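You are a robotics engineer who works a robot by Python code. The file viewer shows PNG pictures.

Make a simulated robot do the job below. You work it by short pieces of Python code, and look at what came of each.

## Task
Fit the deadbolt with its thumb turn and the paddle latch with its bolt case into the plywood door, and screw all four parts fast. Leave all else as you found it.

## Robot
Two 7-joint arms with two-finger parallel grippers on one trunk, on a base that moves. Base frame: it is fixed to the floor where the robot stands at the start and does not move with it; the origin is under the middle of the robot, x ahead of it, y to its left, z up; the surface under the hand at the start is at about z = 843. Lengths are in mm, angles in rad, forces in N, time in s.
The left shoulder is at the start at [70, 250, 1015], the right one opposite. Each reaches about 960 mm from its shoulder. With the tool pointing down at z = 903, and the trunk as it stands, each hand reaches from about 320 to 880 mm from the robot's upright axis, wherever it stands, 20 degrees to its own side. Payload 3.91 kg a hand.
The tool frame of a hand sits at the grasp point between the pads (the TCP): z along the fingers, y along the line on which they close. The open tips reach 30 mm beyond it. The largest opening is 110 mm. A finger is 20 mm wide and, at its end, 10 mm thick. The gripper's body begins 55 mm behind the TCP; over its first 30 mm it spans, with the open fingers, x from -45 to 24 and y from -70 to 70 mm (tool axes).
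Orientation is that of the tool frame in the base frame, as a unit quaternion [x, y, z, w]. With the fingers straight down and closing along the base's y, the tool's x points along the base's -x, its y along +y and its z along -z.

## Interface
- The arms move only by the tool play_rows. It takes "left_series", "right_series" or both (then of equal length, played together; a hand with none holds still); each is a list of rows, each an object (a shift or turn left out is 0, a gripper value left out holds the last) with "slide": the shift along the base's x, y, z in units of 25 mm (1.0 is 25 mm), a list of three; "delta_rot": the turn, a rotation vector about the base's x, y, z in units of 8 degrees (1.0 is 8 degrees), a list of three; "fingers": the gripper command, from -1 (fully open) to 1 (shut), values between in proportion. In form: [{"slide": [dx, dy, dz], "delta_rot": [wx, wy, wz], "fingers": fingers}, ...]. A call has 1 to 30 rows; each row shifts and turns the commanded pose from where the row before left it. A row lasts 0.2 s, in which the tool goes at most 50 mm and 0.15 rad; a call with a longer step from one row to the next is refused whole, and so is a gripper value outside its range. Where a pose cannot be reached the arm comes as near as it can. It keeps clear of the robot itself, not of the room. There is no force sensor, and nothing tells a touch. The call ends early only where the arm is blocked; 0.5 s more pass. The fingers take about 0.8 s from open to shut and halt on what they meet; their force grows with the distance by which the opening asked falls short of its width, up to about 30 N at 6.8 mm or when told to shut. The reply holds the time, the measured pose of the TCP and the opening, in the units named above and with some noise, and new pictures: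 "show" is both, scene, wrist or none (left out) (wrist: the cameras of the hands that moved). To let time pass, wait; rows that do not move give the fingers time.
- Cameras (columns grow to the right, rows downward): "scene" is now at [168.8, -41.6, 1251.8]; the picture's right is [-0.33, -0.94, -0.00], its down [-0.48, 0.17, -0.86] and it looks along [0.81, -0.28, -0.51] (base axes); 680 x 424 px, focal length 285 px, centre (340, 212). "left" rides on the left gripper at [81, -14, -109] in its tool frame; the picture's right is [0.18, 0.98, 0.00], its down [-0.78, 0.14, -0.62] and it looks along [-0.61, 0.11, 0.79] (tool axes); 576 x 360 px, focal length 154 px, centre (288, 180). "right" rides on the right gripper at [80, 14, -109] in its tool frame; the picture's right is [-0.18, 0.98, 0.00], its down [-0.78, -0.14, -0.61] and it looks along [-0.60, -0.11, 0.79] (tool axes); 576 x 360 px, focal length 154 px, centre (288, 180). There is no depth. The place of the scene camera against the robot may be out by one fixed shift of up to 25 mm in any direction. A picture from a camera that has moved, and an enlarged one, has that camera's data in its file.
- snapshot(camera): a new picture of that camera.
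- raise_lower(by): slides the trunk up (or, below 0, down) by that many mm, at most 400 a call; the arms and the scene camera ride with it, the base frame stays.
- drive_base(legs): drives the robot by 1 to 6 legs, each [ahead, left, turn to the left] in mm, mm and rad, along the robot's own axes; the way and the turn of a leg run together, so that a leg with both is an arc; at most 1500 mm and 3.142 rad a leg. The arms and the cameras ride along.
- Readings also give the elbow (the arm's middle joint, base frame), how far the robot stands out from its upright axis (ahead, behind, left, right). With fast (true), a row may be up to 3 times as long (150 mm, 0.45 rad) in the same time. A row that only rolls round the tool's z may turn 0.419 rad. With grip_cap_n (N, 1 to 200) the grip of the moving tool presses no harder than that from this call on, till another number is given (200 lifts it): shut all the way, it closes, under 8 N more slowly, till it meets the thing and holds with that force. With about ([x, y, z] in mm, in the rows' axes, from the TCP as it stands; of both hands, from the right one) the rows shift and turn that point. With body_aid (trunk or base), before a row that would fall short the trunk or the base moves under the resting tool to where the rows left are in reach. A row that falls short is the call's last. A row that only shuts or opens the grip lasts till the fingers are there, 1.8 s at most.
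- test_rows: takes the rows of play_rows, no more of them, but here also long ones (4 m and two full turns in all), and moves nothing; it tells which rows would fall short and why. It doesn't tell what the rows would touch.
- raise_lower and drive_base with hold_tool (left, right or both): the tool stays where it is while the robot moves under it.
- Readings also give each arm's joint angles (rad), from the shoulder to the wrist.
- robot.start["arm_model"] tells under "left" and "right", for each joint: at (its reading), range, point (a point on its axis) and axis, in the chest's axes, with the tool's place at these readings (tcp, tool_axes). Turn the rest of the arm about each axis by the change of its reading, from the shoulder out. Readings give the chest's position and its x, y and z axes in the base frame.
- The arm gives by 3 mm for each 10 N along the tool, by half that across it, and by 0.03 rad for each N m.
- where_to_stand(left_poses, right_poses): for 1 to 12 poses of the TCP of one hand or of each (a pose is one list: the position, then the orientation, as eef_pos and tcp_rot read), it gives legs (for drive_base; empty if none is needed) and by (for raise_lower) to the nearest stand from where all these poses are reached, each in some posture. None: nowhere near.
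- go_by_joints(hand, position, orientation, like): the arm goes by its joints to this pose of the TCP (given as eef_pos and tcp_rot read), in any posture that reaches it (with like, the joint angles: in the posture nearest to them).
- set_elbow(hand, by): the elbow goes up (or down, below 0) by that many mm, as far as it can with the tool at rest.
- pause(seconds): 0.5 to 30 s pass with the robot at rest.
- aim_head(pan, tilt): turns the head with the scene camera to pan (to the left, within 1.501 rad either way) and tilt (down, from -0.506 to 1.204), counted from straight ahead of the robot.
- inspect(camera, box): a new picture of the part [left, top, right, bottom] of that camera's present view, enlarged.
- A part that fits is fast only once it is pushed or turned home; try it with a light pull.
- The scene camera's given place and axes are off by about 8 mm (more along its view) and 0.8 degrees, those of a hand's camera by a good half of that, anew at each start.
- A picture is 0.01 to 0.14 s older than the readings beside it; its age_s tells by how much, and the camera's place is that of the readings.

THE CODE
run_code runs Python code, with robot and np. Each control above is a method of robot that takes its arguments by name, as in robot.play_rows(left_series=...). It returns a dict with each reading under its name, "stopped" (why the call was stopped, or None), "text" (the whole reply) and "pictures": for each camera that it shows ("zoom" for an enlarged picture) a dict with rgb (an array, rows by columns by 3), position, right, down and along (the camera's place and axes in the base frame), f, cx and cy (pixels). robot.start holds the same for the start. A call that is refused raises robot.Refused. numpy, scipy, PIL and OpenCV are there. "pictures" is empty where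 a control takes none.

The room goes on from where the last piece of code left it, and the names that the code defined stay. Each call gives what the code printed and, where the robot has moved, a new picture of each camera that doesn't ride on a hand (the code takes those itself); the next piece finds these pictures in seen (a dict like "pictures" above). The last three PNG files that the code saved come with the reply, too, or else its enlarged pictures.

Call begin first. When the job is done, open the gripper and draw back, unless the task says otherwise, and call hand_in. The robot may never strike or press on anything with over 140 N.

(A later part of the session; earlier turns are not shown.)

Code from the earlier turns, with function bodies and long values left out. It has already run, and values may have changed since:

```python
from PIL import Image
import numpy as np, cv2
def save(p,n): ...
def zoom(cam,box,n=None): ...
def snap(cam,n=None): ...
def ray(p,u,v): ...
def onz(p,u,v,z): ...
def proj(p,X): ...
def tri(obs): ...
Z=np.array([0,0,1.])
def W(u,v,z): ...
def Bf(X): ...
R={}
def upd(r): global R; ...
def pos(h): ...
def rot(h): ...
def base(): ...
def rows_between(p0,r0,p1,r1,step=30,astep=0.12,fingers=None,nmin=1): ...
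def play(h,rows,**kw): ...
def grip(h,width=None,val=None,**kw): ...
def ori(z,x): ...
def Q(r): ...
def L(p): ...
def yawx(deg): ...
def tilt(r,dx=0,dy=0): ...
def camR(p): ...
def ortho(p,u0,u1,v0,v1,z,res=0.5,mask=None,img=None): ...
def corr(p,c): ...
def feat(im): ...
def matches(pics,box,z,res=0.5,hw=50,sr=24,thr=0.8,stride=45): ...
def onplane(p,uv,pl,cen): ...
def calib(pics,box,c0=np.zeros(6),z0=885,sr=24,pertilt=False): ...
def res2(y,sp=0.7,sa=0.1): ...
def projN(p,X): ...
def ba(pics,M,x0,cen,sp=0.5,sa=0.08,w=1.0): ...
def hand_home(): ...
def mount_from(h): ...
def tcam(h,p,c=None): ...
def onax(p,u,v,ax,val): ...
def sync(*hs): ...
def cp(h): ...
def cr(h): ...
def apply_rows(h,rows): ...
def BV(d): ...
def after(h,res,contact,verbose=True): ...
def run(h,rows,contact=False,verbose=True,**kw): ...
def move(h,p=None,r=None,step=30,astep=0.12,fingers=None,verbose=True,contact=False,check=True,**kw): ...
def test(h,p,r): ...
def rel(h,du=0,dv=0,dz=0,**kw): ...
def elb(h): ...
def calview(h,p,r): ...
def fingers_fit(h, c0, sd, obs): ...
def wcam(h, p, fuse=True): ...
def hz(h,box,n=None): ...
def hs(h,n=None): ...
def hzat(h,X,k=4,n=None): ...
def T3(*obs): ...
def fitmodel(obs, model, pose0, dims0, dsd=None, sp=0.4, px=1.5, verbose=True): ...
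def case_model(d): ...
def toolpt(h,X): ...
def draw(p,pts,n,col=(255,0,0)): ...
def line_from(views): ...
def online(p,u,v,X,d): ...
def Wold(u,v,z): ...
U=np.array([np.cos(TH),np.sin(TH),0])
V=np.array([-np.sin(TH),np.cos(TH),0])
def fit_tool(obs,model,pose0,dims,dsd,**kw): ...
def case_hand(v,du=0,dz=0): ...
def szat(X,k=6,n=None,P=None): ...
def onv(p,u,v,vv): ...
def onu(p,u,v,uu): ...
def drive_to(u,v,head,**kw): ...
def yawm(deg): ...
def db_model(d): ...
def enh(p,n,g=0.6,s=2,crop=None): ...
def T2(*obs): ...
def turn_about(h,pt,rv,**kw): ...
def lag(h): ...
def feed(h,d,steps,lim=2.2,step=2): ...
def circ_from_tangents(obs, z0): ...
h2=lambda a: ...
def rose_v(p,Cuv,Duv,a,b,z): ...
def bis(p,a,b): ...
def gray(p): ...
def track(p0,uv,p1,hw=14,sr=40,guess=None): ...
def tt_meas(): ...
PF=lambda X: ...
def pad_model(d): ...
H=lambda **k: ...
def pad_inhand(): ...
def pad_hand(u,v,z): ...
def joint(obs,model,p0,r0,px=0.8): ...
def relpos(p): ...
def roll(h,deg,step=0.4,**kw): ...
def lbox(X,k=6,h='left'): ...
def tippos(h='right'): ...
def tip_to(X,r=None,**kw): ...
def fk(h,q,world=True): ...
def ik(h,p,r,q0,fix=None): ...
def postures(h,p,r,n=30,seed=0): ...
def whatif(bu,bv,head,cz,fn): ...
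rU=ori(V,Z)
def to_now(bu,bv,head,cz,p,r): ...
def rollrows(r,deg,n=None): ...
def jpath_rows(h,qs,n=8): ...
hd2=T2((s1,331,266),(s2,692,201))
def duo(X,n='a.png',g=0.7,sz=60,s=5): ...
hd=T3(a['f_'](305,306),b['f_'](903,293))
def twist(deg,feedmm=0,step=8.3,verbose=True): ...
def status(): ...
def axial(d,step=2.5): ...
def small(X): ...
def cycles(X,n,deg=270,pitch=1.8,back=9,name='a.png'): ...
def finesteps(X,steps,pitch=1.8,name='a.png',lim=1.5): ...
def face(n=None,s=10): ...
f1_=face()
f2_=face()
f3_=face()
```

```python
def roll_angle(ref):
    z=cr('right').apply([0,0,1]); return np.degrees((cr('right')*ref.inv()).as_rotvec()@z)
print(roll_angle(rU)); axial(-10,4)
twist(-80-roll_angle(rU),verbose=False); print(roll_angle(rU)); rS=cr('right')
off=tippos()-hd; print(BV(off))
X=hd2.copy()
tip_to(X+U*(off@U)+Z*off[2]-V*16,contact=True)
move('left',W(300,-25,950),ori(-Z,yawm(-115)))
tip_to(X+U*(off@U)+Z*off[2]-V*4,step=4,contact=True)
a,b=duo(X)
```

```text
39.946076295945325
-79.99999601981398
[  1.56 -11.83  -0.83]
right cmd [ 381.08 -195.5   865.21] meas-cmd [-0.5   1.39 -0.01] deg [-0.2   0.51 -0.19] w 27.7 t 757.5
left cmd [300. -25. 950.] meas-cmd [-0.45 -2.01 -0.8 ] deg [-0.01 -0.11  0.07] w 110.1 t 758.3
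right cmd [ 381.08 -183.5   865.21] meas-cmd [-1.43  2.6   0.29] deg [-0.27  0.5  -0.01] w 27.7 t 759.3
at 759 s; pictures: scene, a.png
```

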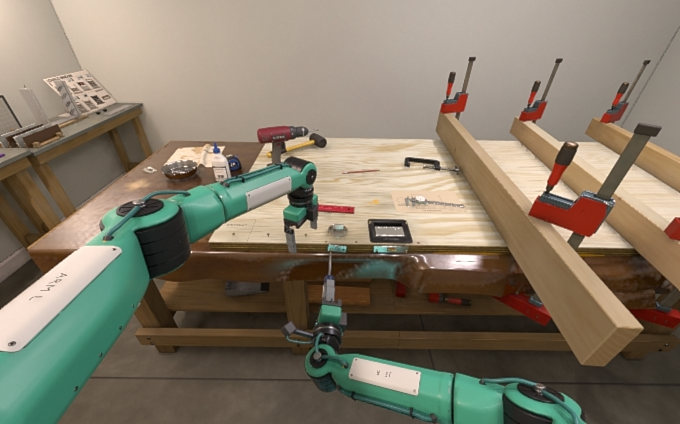

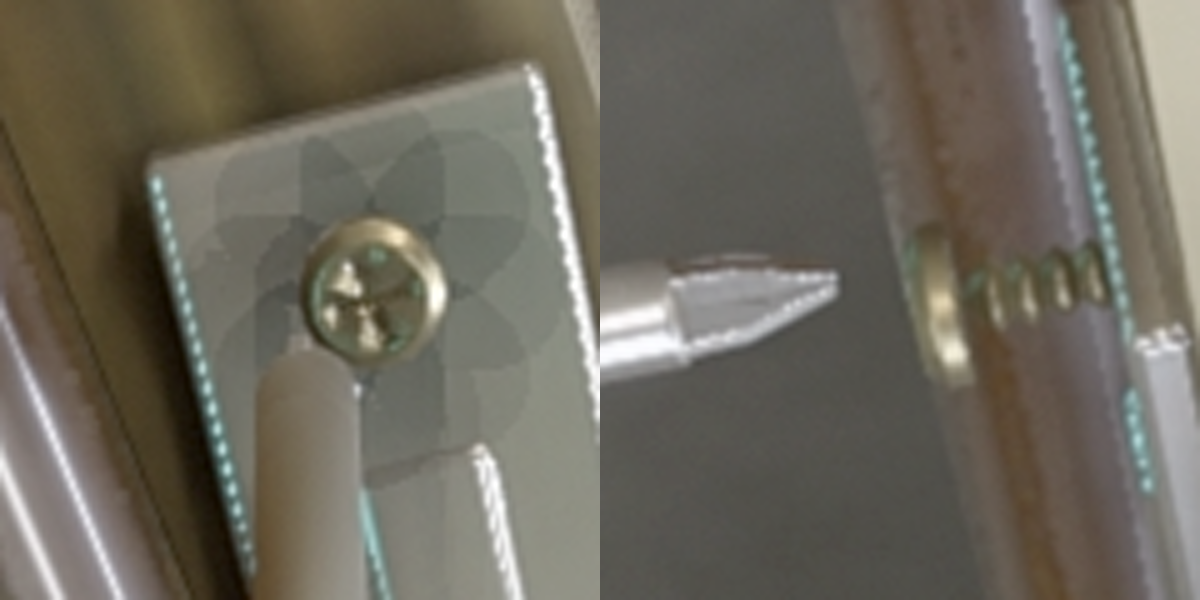

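```python
def aim(a,b,ha,hb,tb,ta=(300,332),stand=2.0):
    global Xh
    Xh=T3(a['f_'](*ha),b['f_'](*hb)); tp=T3(a['f_'](*ta),b['f_'](*tb)); d=Xh-tp; z=cr('right').apply([0,0,1]); print('offset',BV(d),'tip in tool',toolpt('right',tp))
    move('right',cp('right')+d-z*stand,contact=True,step=2); upd(robot.pause(seconds=0.5))
    return duo(Xh)
a,b=aim(a,b,(369,301),(917,308),(838,284),stand=3)
```

```text
[378.96 -15.06 868.01] [0.74, 0.74]
[378.54 -18.91 864.3 ] [0.11, 0.11]
offset [0.42 3.85 3.71] tip in tool [  2.34  -1.44 164.59]
right cmd [ 381.5  -182.65  868.92] meas-cmd [-0.69  2.1  -0.22] deg [-0.2   0.51 -0.19] w 27.7 t 759.9
at 760 s; pictures: scene, a.png
```

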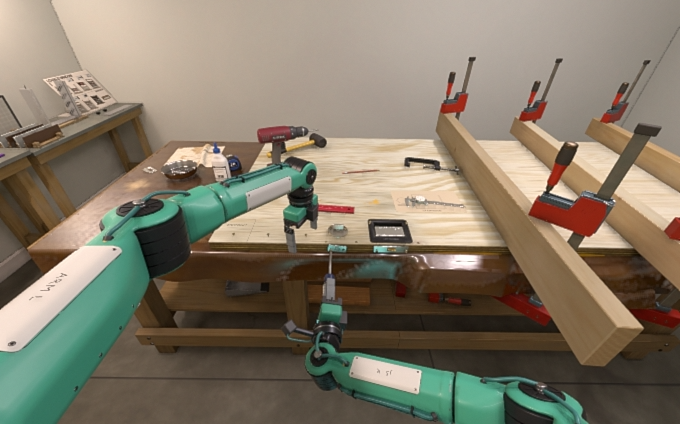

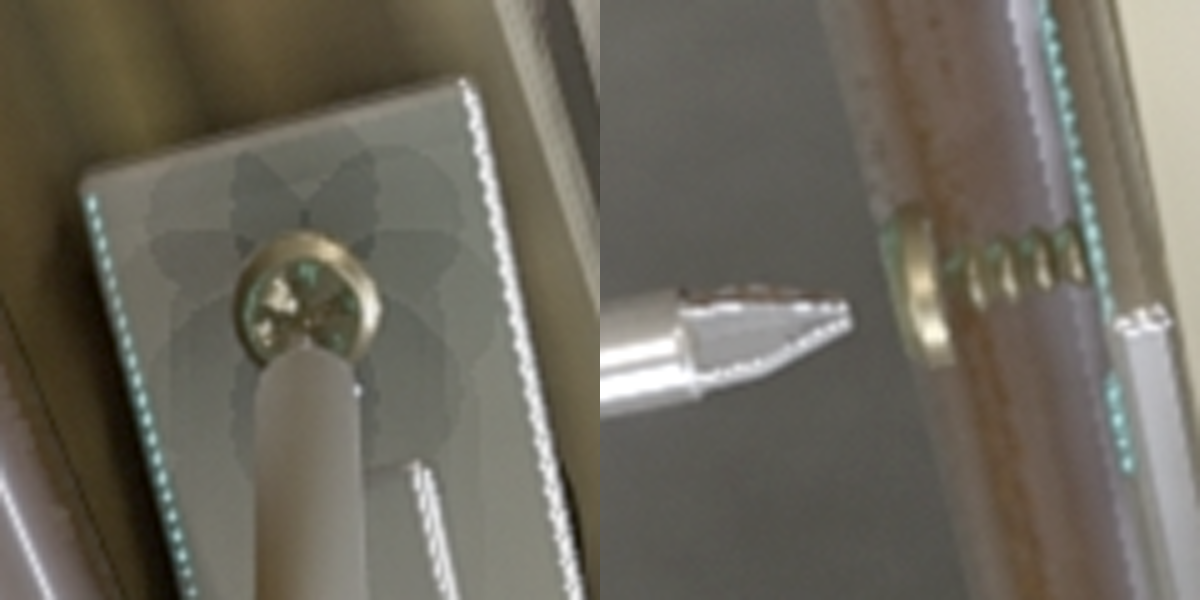

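```python
a,b=aim(a,b,(304,317),(894,289),(852,316),stand=2.5); save_=a['im']
Image.fromarray(save_).save('b.png')
def cyc(X,n,deg=280,pitch=1.8,back=9,name='a.png',check_from=99,lim=0.78):
    rows=[]; done=False
    for i in range(n):
        axial(back); s0=status(); im=[small(X)]; tot=0; log=[]; hits=0
        for d in ([deg] if i<check_from else [70]+[35]*int((deg-70)/35)):
            twist(d,pitch*d/360,verbose=False); tot+=d; lg=float(status().split()[5]); log.append(lg)
            hits=hits+1 if lg>=lim else 0
            if hits>=2: done=True; break
        print(i,s0,'|',status(),'| turned',tot,log); im.append(small(X))
        axial(-back,3); twist(-tot,verbose=False); im.append(small(X)); rows.append(np.hstack(im))
        if done: break
    Image.fromarray(np.vstack(rows)).save(name); return done
axial(-0.5)
cyc(Xh+V*2,2)
```

```text
[378.86 -15.19 867.84] [0.53, 0.53]
[379.34 -17.57 867.91] [0.03, 0.03]
offset [-0.48  2.37 -0.07] tip in tool [  1.95  -1.47 165.08]
right cmd [ 381.02 -182.77  868.85] meas-cmd [-0.11  2.24 -0.25] deg [-0.2   0.51 -0.19] w 27.7 t 760.7
0 push 1.4 lat 2.5 twistlag -0.51 w 27.7 j7 -2.65 | push 1.6 lat 1.5 twistlag -0.00 w 27.7 j7 1.91 | turned 280 [-0.0]
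1 push 0.8 lat 2.1 twistlag -0.59 w 27.7 j7 -2.64 | push 1.0 lat 3.2 twistlag -0.24 w 27.7 j7 1.90 | turned 280 [-0.24]
at 797 s; pictures: scene, b.png, a.png
```

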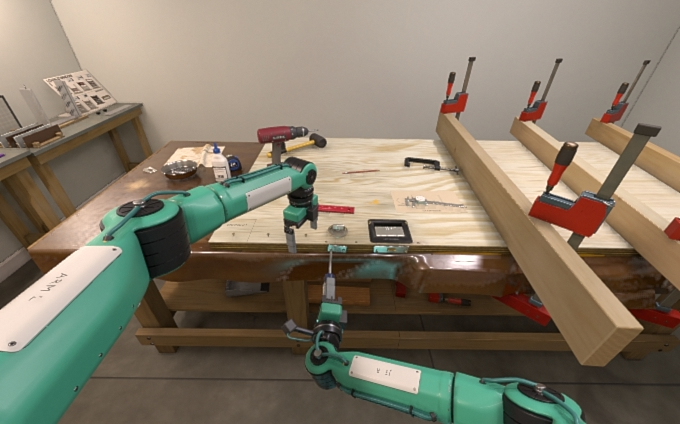

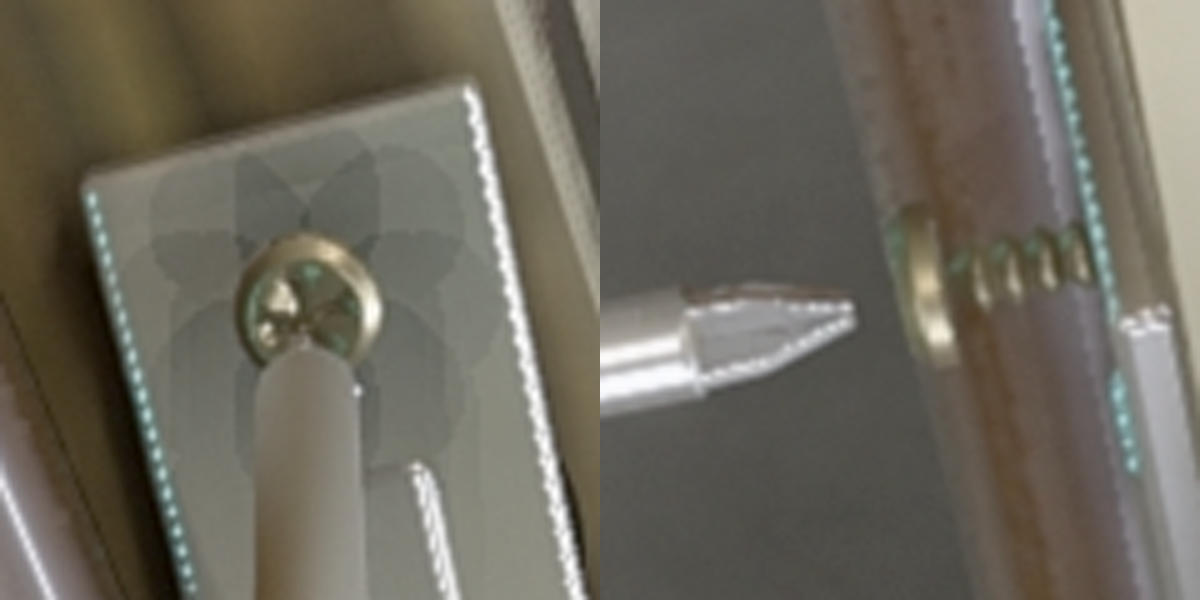

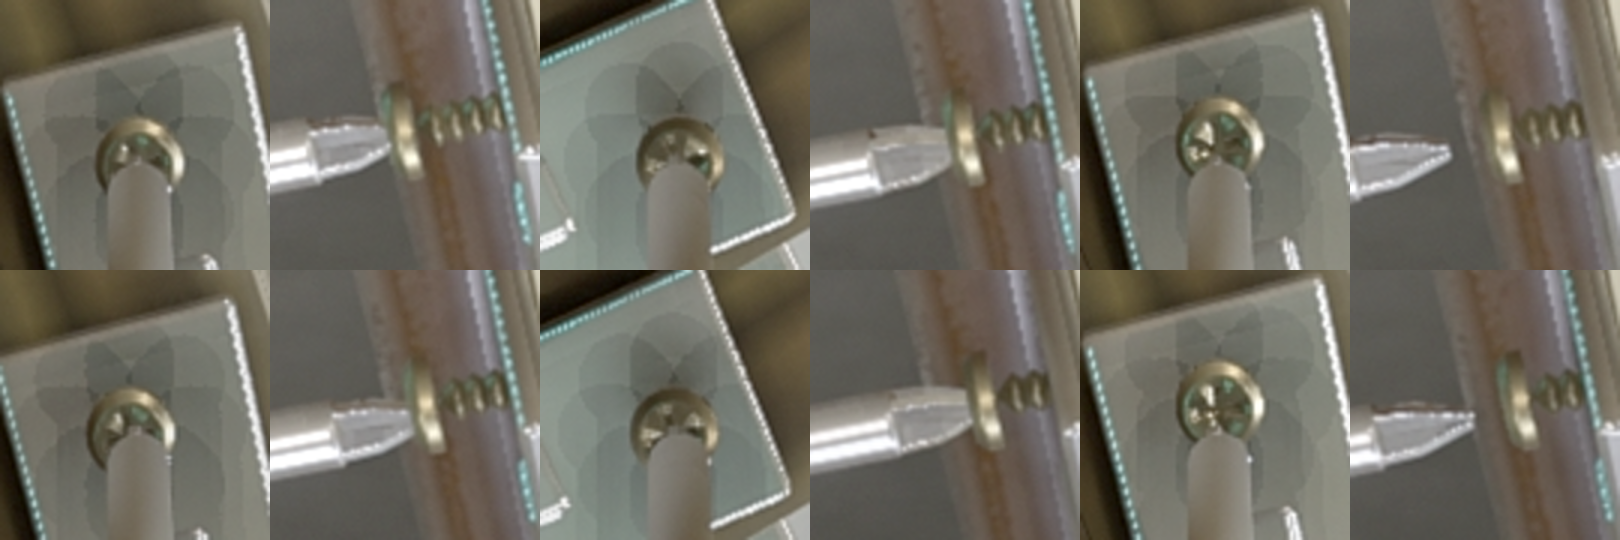

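```python
axial(0.5)
cyc(Xh+V*5,5,check_from=3,lim=0.65)
```

```text
0 push 2.1 lat 1.5 twistlag -0.35 w 27.7 j7 -2.65 | push 1.3 lat 1.7 twistlag 0.07 w 27.7 j7 1.91 | turned 280 [0.07]
1 push 1.7 lat 1.4 twistlag -0.49 w 27.7 j7 -2.65 | push 1.5 lat 1.2 twistlag -0.06 w 27.7 j7 1.92 | turned 280 [-0.06]
2 push 2.0 lat 1.5 twistlag -0.53 w 27.7 j7 -2.64 | push 0.9 lat 2.3 twistlag 0.44 w 27.7 j7 1.92 | turned 280 [0.44]
3 push 1.5 lat 1.6 twistlag -0.58 w 27.7 j7 -2.65 | push 2.4 lat 1.6 twistlag 0.93 w 27.7 j7 0.13 | turned 175 [0.47, 0.53, 1.03, 0.93]
at 866 s; pictures: scene, a.png
```

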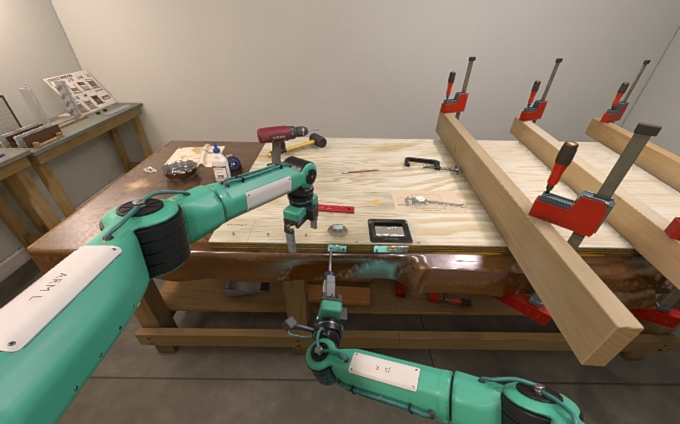

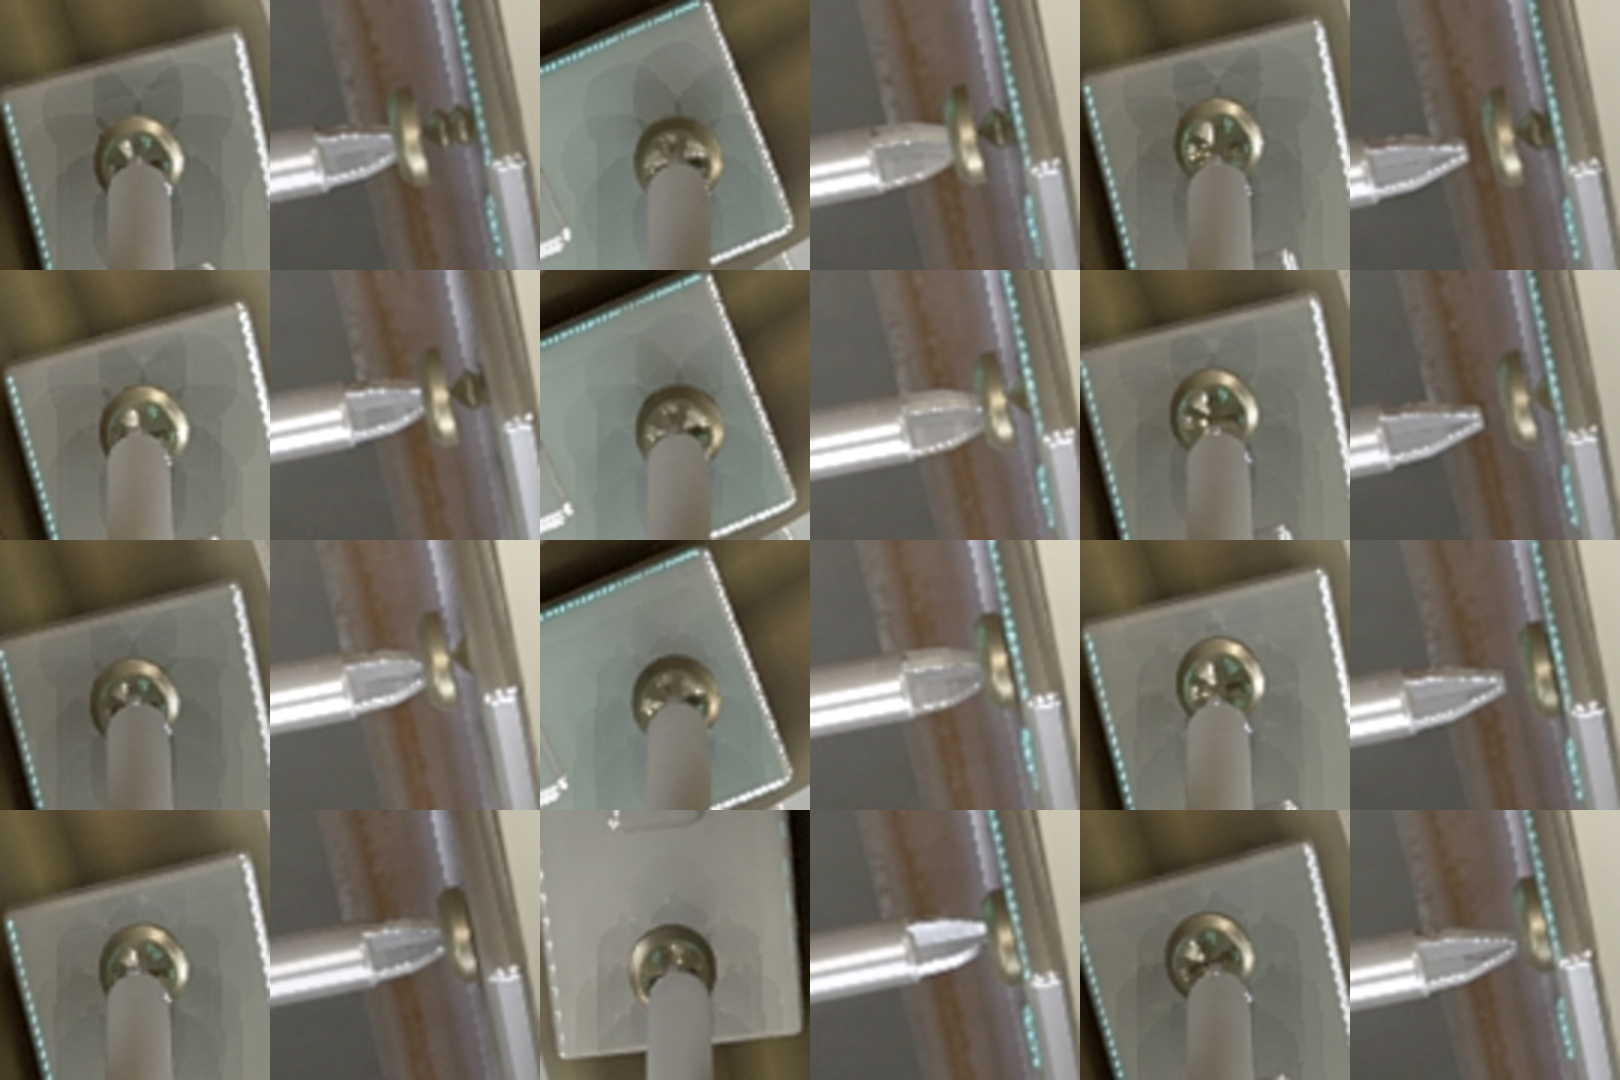

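```python
def finish(X,back=9,name='a.png',steps=(40,15,15)):
    axial(-7,3); f1=face(s=7); axial(7+back+1,3); log=[status()]
    for d in steps: twist(d,0,verbose=False); log.append(float(status().split()[5]))
    axial(-7-back-1,3); twist(-sum(steps),verbose=False); f2=face(s=7); print(log)
    b=duo(X,None,sz=35,s=6)[0]['im'][:,420:]
    Image.fromarray(np.hstack([f1,f2,b])).save(name)
finish(Xh+V*8)
```

```text
['push 3.5 lat 1.8 twistlag -0.62 w 27.7 j7 -2.64', 0.89, 0.66, 0.66]
at 876 s; pictures: scene, a.png
```

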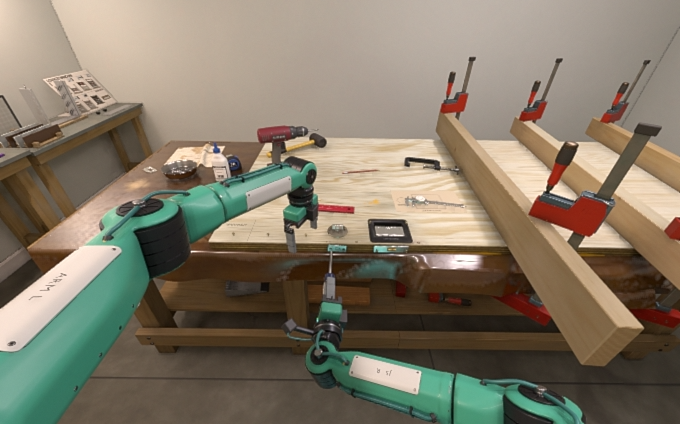

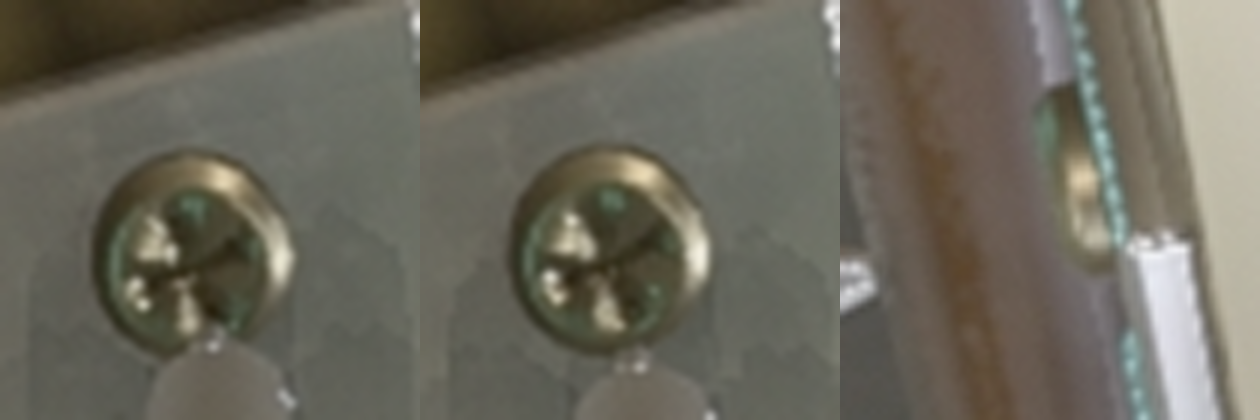

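```python
axial(-60,20)
move('left',W(270,-100,1020),ori(-Z,yawm(-100)))
r=drive_to(530,-865,np.pi/2-0.28)
elb('right'); print(Bf(tippos()),Bf(pos('left')))
tip_to(W(524.5,-60,865),rS); elb('right')
tip_to(W(524.5,-30,865),rS); elb('right')
print(robot.test_rows(right_series=rollrows(rS,280,14))['text'][:200])
move('left',W(440,-25,950),ori(-Z,yawm(-115))); elb('left')
tip_to(W(524.5,-23,865),rS,step=4)
X=W(524.5,-16,865); a,b=duo(X)
```

```text
left cmd [ 270. -100. 1020.] meas-cmd [-0.57  0.14 -1.7 ] deg [ 0.23  0.   -0.22] w 110.1 t 878.2
base [ 529.04 -862.63    0.  ] 1.285
right joints [0.815, 0.105, -1.667, 1.431, -0.805, -1.325, -2.714] elbow [ 888.51 -594.57  972.7 ]
[620.74 -87.39 867.11] [ 508.28 -100.35 1019.2 ]
right cmd [ 525.71 -223.7   864.38] meas-cmd [ 0.7  -1.96  3.32] deg [-0.16  0.27  0.05] w 27.7 t 881.6
right joints [0.841, -0.023, -1.689, 1.288, -0.81, -1.176, -2.679] elbow [ 846.4  -576.91  979.3 ]
right cmd [ 525.71 -193.7   864.38] meas-cmd [-0.5  -0.09  2.12] deg [-0.16  0.27  0.05] w 27.7 t 882.6
right joints [0.862, -0.066, -1.676, 1.171, -0.806, -1.11, -2.637] elbow [ 830.03 -565.63  985.3 ]
every row is in reach
left cmd [440. -25. 950.] meas-cmd [1.18 2.68 1.7 ] deg [-0.22  0.14  0.07] w 110.1 t 884.8
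left joints [1.428, 0.513, -1.567, 0.86, 1.517, -1.436, -1.368] elbow [ 237.92 -332.05 1194.9 ]
right cmd [ 525.71 -186.7   864.38] meas-cmd [ 0.13 -0.09 -0.48] deg [-0.04 -0.05  0.05] w 27.7 t 886.3
at 886 s; pictures: scene, a.png
```

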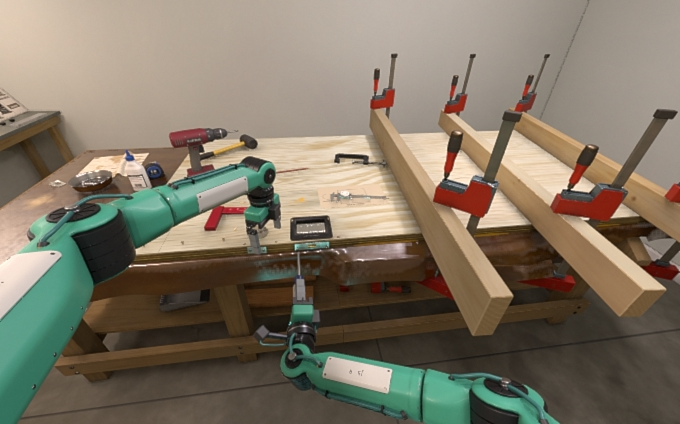

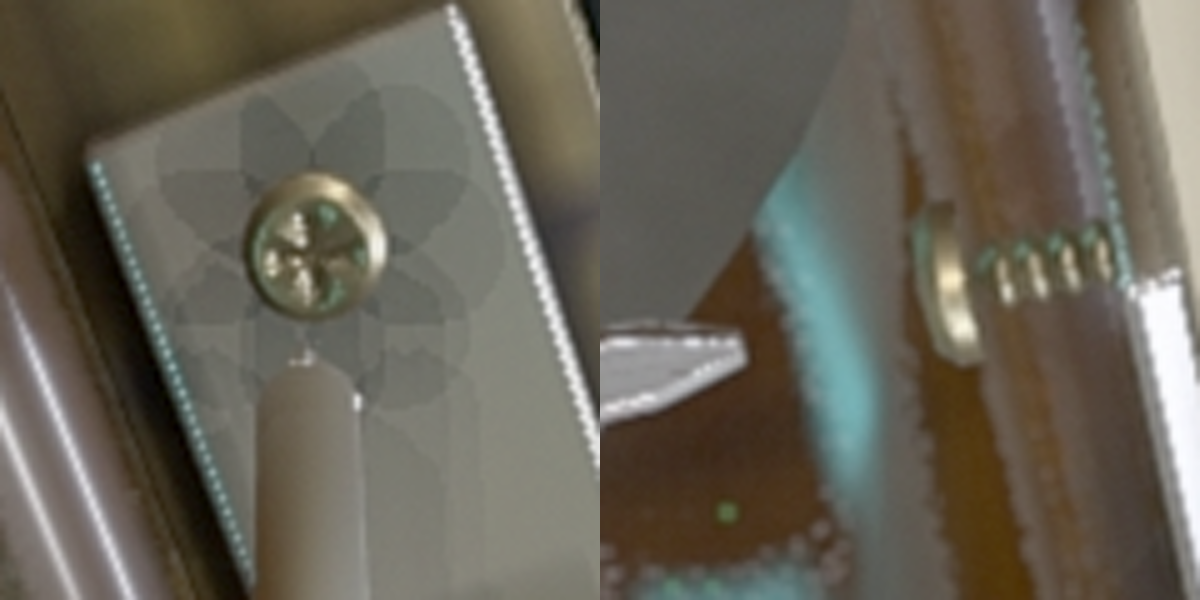

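```python
a,b=aim(a,b,(310,258),(922,286),(747,349),ta=(303,347),stand=3)
s1=hz('right',[200,95,392,215]); enh(s1,'b.png',g=0.8,s=1.5)
```

```text
[522.69 -14.6  865.72] [0.54, 0.54]
[524.91 -24.59 864.79] [0.97, 0.97]
offset [-2.22  9.99  0.93] tip in tool [  0.89   0.31 162.13]
right cmd [ 523.52 -179.73  865.19] meas-cmd [ 0.84 -0.73 -2.39] deg [-0.01 -0.2   0.03] w 27.7 t 887.4
at 888 s; pictures: scene, a.png, b.png
```

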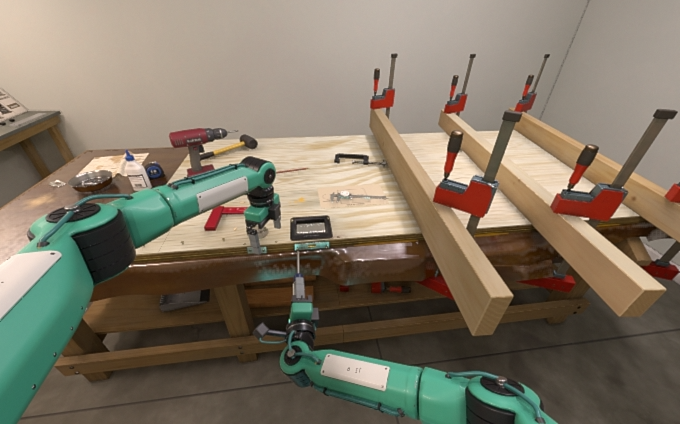

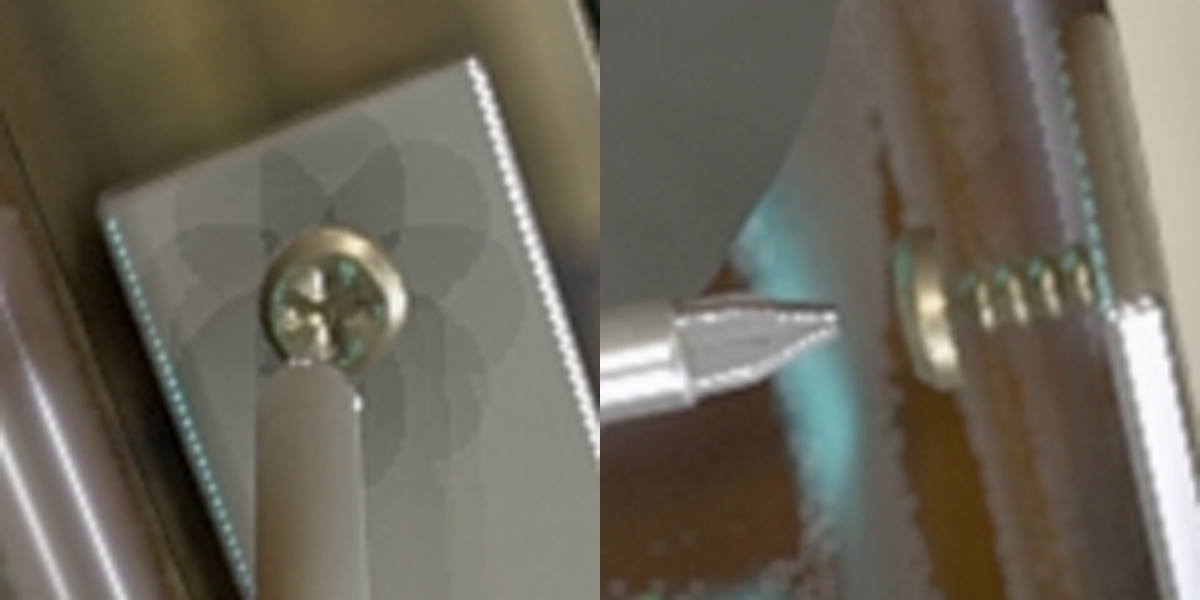

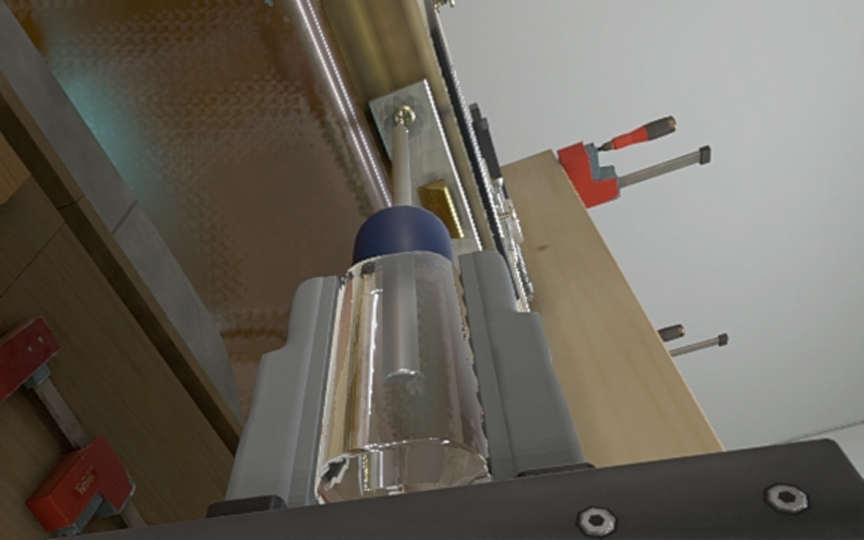

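```python
TIP=np.array([1.0,0.2,162.5])
a,b=aim(a,b,(329,313),(904,311),(838,318),ta=(303,347),stand=3)
```

```text
[522.43 -14.57 867.27] [0.25, 0.25]
[522.96 -18.13 865.68] [0.06, 0.06]
offset [-0.52  3.56  1.59] tip in tool [  0.61   0.32 161.61]
right cmd [ 523.   -179.17  866.78] meas-cmd [ 0.16 -0.43 -1.18] deg [-0.03 -0.04  0.03] w 27.7 t 888.4
at 889 s; pictures: scene, a.png
```

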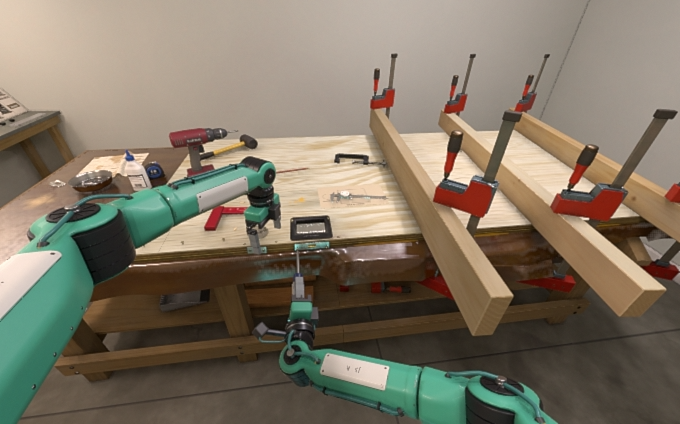

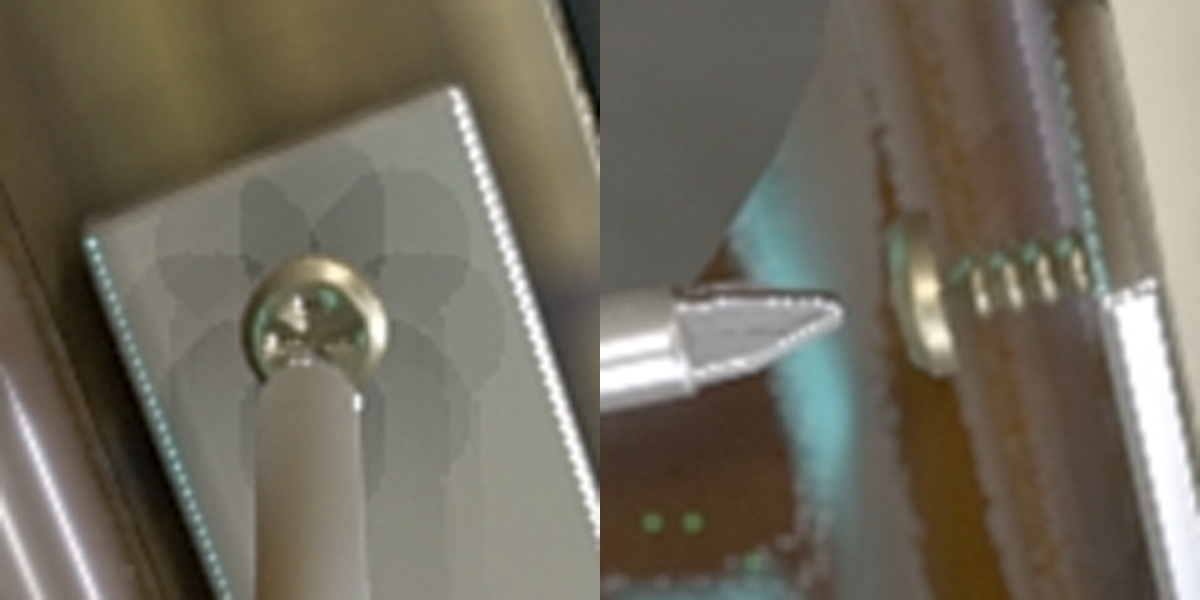

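```python
TIP=np.array([0.8,0.2,162.0])
cyc(Xh+V*3,3); elb('right')
```

```text
0 push 4.0 lat 1.2 twistlag 0.10 w 27.7 j7 -2.61 | push 3.7 lat 1.6 twistlag -0.10 w 27.7 j7 2.02 | turned 280 [-0.1]
1 push 3.6 lat 0.8 twistlag -0.08 w 27.7 j7 -2.46 | push 3.9 lat 3.4 twistlag 0.24 w 27.7 j7 2.03 | turned 280 [0.24]
2 push 4.3 lat 1.0 twistlag 0.02 w 27.7 j7 -2.46 | push 3.4 lat 1.4 twistlag 0.30 w 27.7 j7 2.04 | turned 280 [0.3]
right joints [1.045, -0.145, -1.951, 1.089, -0.583, -1.192, -2.456] elbow [ 813.31 -524.96 1041.6 ]
at 943 s; pictures: scene, a.png
```

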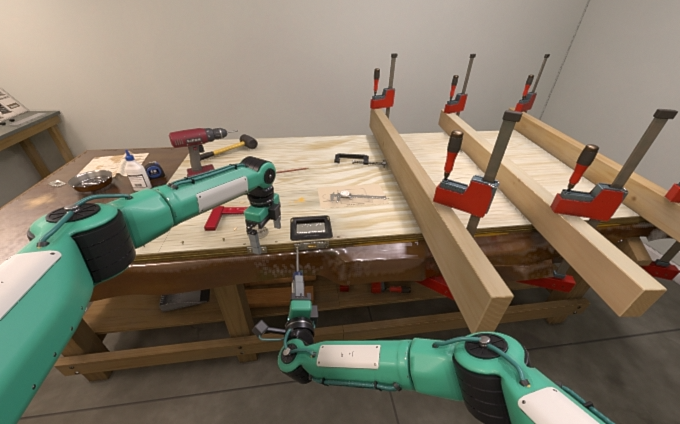

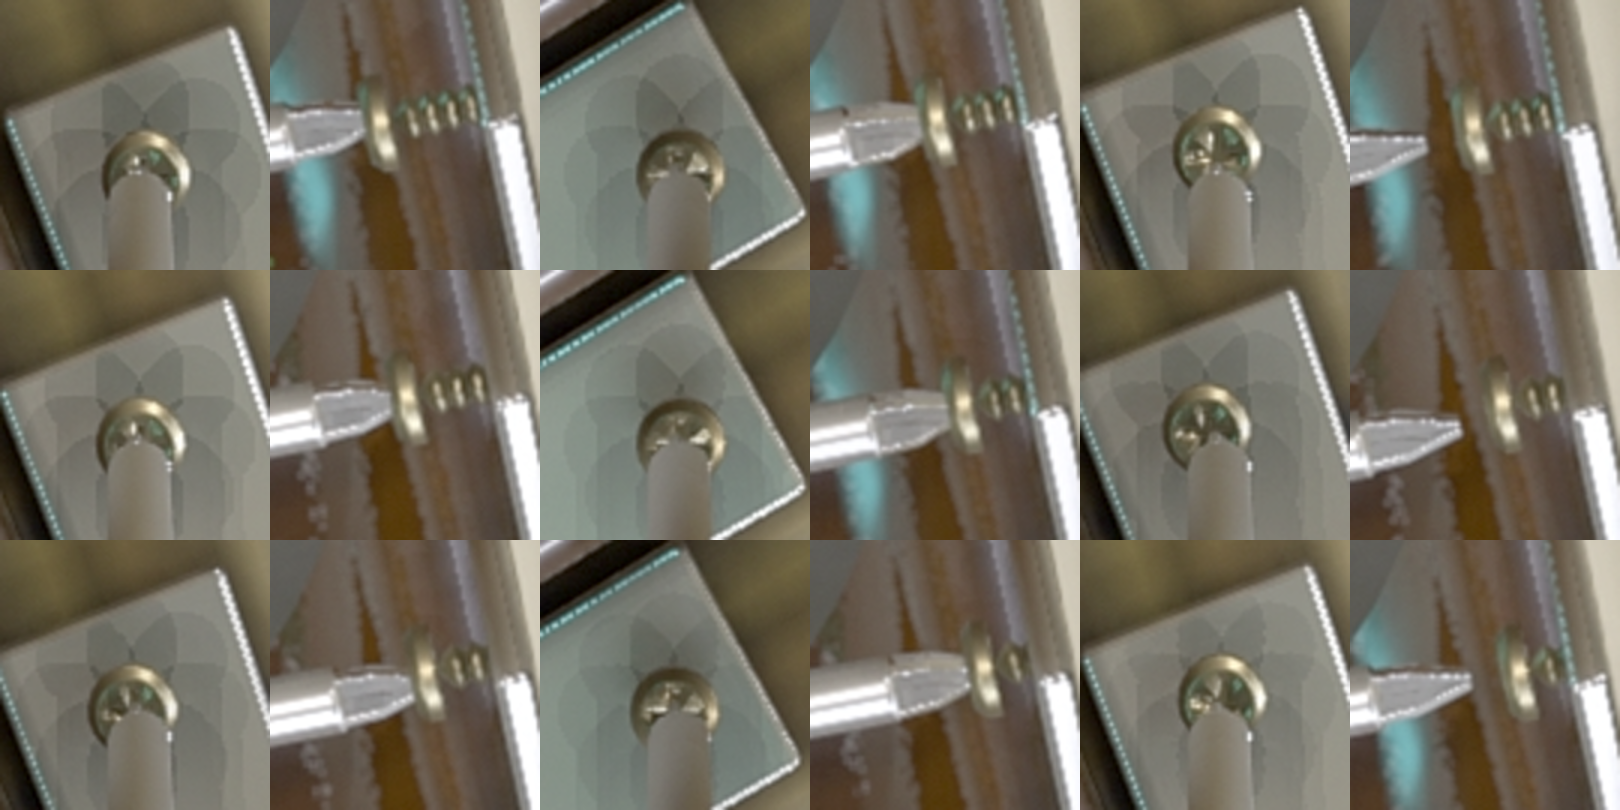

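```python
done=cyc(Xh+V*6,4,check_from=2,lim=1.05); print(done)
if done: finish(Xh+V*8,name='b.png')
```

```text
0 push 4.3 lat 0.9 twistlag 0.00 w 27.7 j7 -2.44 | push 3.1 lat 0.6 twistlag 0.66 w 27.7 j7 2.02 | turned 280 [0.66]
1 push 3.8 lat 1.0 twistlag 0.17 w 27.7 j7 -2.45 | push 3.4 lat 1.1 twistlag 0.73 w 27.7 j7 2.03 | turned 280 [0.73]
2 push 3.6 lat 0.8 twistlag 0.21 w 27.7 j7 -2.44 | push 4.3 lat 1.4 twistlag 1.53 w 27.7 j7 -0.28 | turned 140 [0.7, 1.38, 1.53]
True
['push 4.7 lat 1.8 twistlag -0.12 w 27.7 j7 -2.44', 1.15, 1.24, 1.28]
at 1000 s; pictures: scene, a.png, b.png
```

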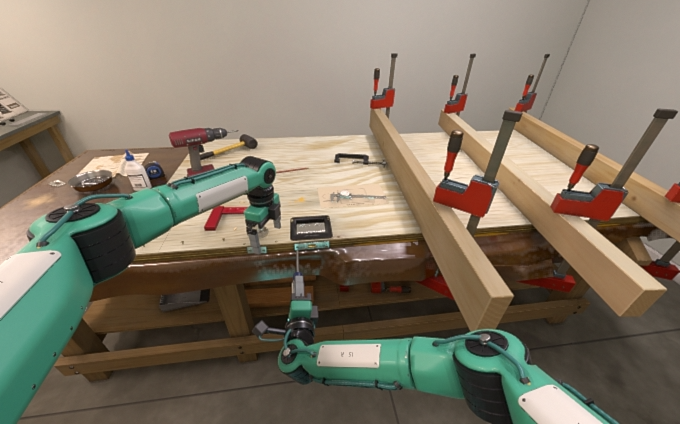

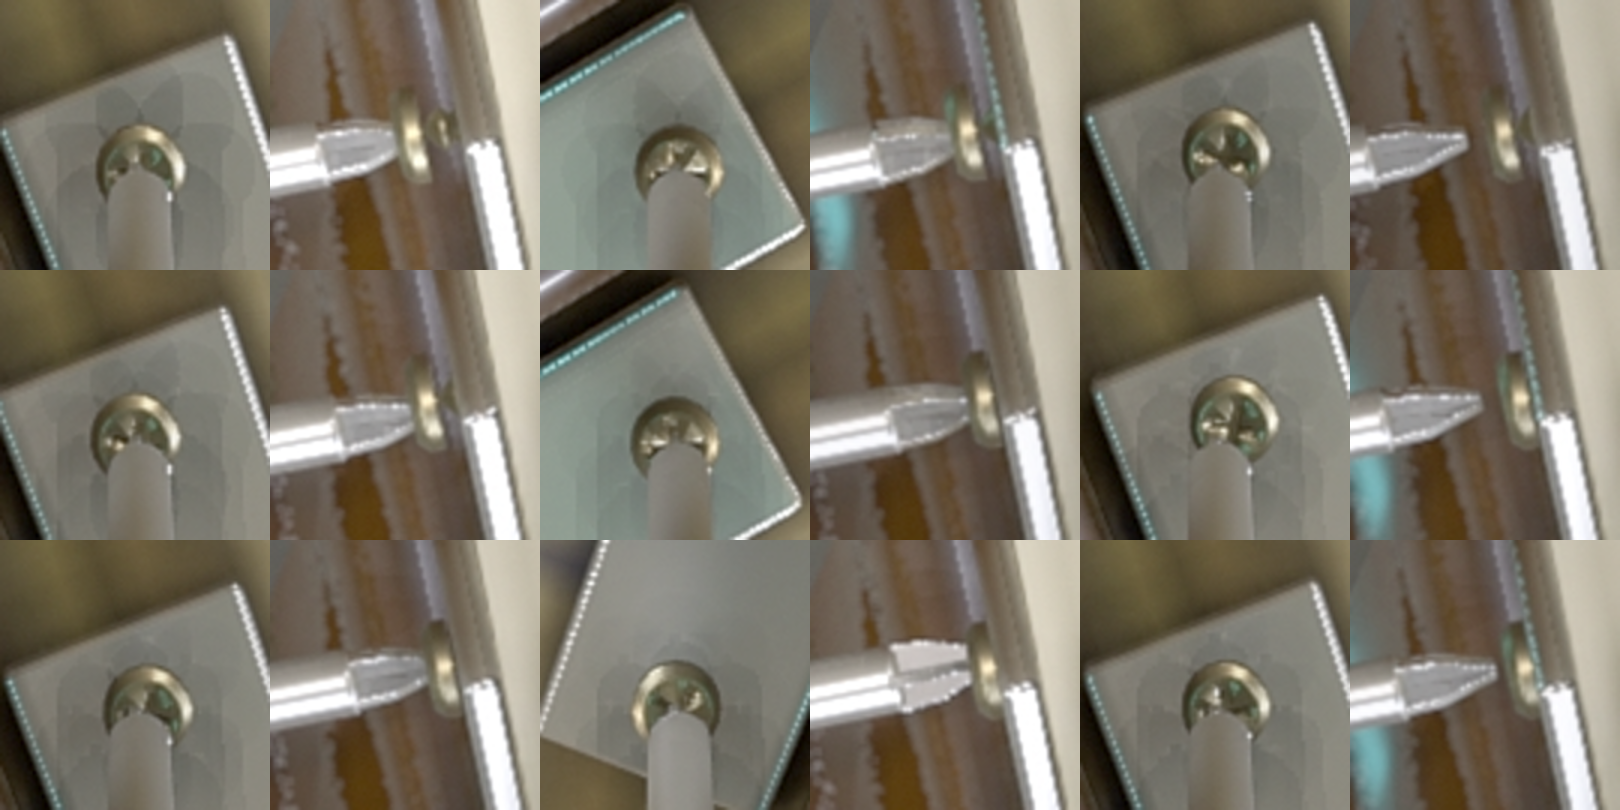

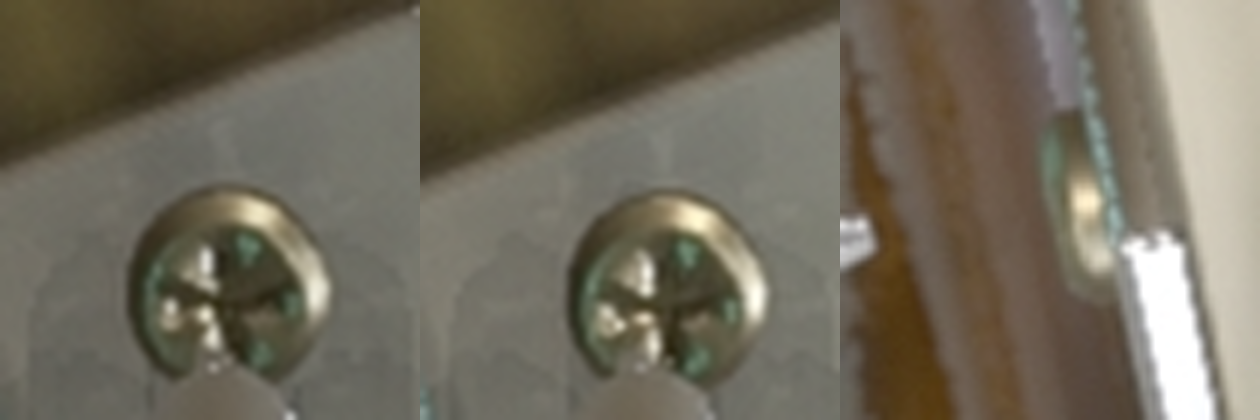

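```python
upd(robot.pause(seconds=0.5)); print(Bf(tippos()),lag('right'),R['right_width'])
off=tippos()-Xh
axial(-25,10)
X=Xh+U*91.2
tip_to(X+U*(off@U)+Z*off[2]-V*25,contact=True); elb('right')
print(robot.test_rows(right_series=rollrows(rS,280,14))['text'][:200])
move('left',W(520,-28,950),ori(-Z,yawm(-115))); elb('left')
tip_to(X+U*(off@U)+Z*off[2]-V*6,step=4,contact=True); elb('right')
a,b=duo(X)
```

```text
[522.23 -16.47 867.19] [ 0.28  2.07 -0.58] 27.7
right cmd [ 614.2  -201.56  866.78] meas-cmd [ 1.31  3.36 -0.98] deg [0.14 0.06 0.26] w 27.7 t 1003.2
right joints [1.108, 0.079, -2.004, 1.335, -0.611, -1.237, -2.409] elbow [ 903.07 -529.7  1060.7 ]
every row is in reach
left cmd [520. -28. 950.] meas-cmd [-0.02 -0.43 -3.1 ] deg [ 0.23 -0.03 -0.08] w 110.1 t 1004.3
left joints [1.436, 0.363, -1.583, 0.773, 1.52, -1.431, -1.307] elbow [ 298.52 -328.81 1191.4 ]
right cmd [ 614.2  -182.56  866.78] meas-cmd [ 0.72  2.65 -1.28] deg [0.14 0.06 0.26] w 27.7 t 1005.9
right joints [1.114, 0.056, -1.991, 1.278, -0.602, -1.197, -2.398] elbow [ 896.07 -526.21 1059.3 ]
at 1006 s; pictures: scene, a.png
```

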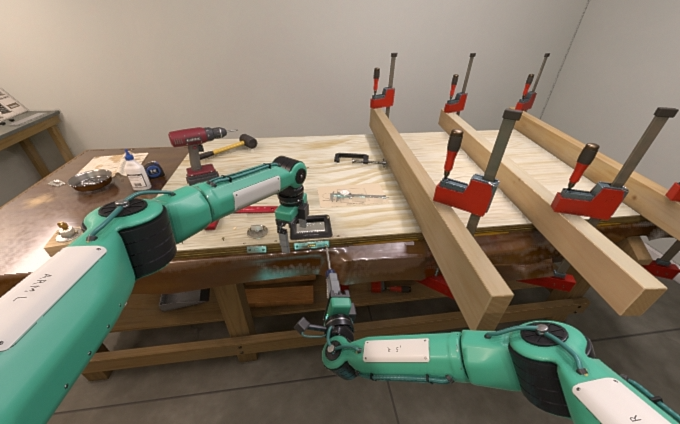

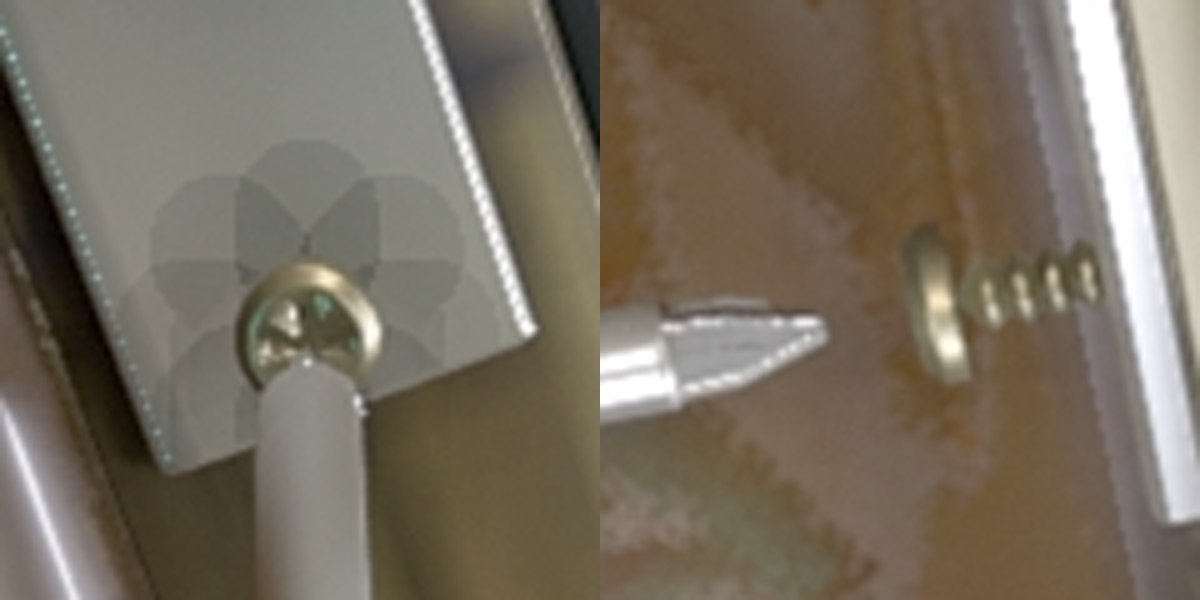

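```python
a,b=aim(a,b,(304,343),(914,306),(828,331),ta=(306,349),stand=3)
Image.fromarray(a['im']).save('b.png')
cyc(Xh+V*2,2); elb('right')
```

```text
[615.01 -13.87 865.9 ] [0.34, 0.34]
[614.32 -18.62 866.66] [0.79, 0.79]
offset [ 0.69  4.75 -0.76] tip in tool [ -0.17  -0.17 163.94]
right cmd [ 614.89 -180.82  866.02] meas-cmd [ 0.81  2.91 -0.72] deg [0.14 0.06 0.26] w 27.7 t 1006.5
0 push 3.7 lat 1.6 twistlag -0.08 w 27.7 j7 -2.39 | push 1.8 lat 2.0 twistlag 0.18 w 27.7 j7 1.97 | turned 280 [0.18]
1 push 4.3 lat 1.6 twistlag 0.13 w 27.7 j7 -2.38 | push 2.6 lat 0.7 twistlag 0.22 w 27.7 j7 1.98 | turned 280 [0.22]
right joints [1.108, 0.049, -1.986, 1.253, -0.602, -1.18, -2.395] elbow [ 890.87 -528.67 1058.4 ]
at 1042 s; pictures: scene, b.png, a.png
```

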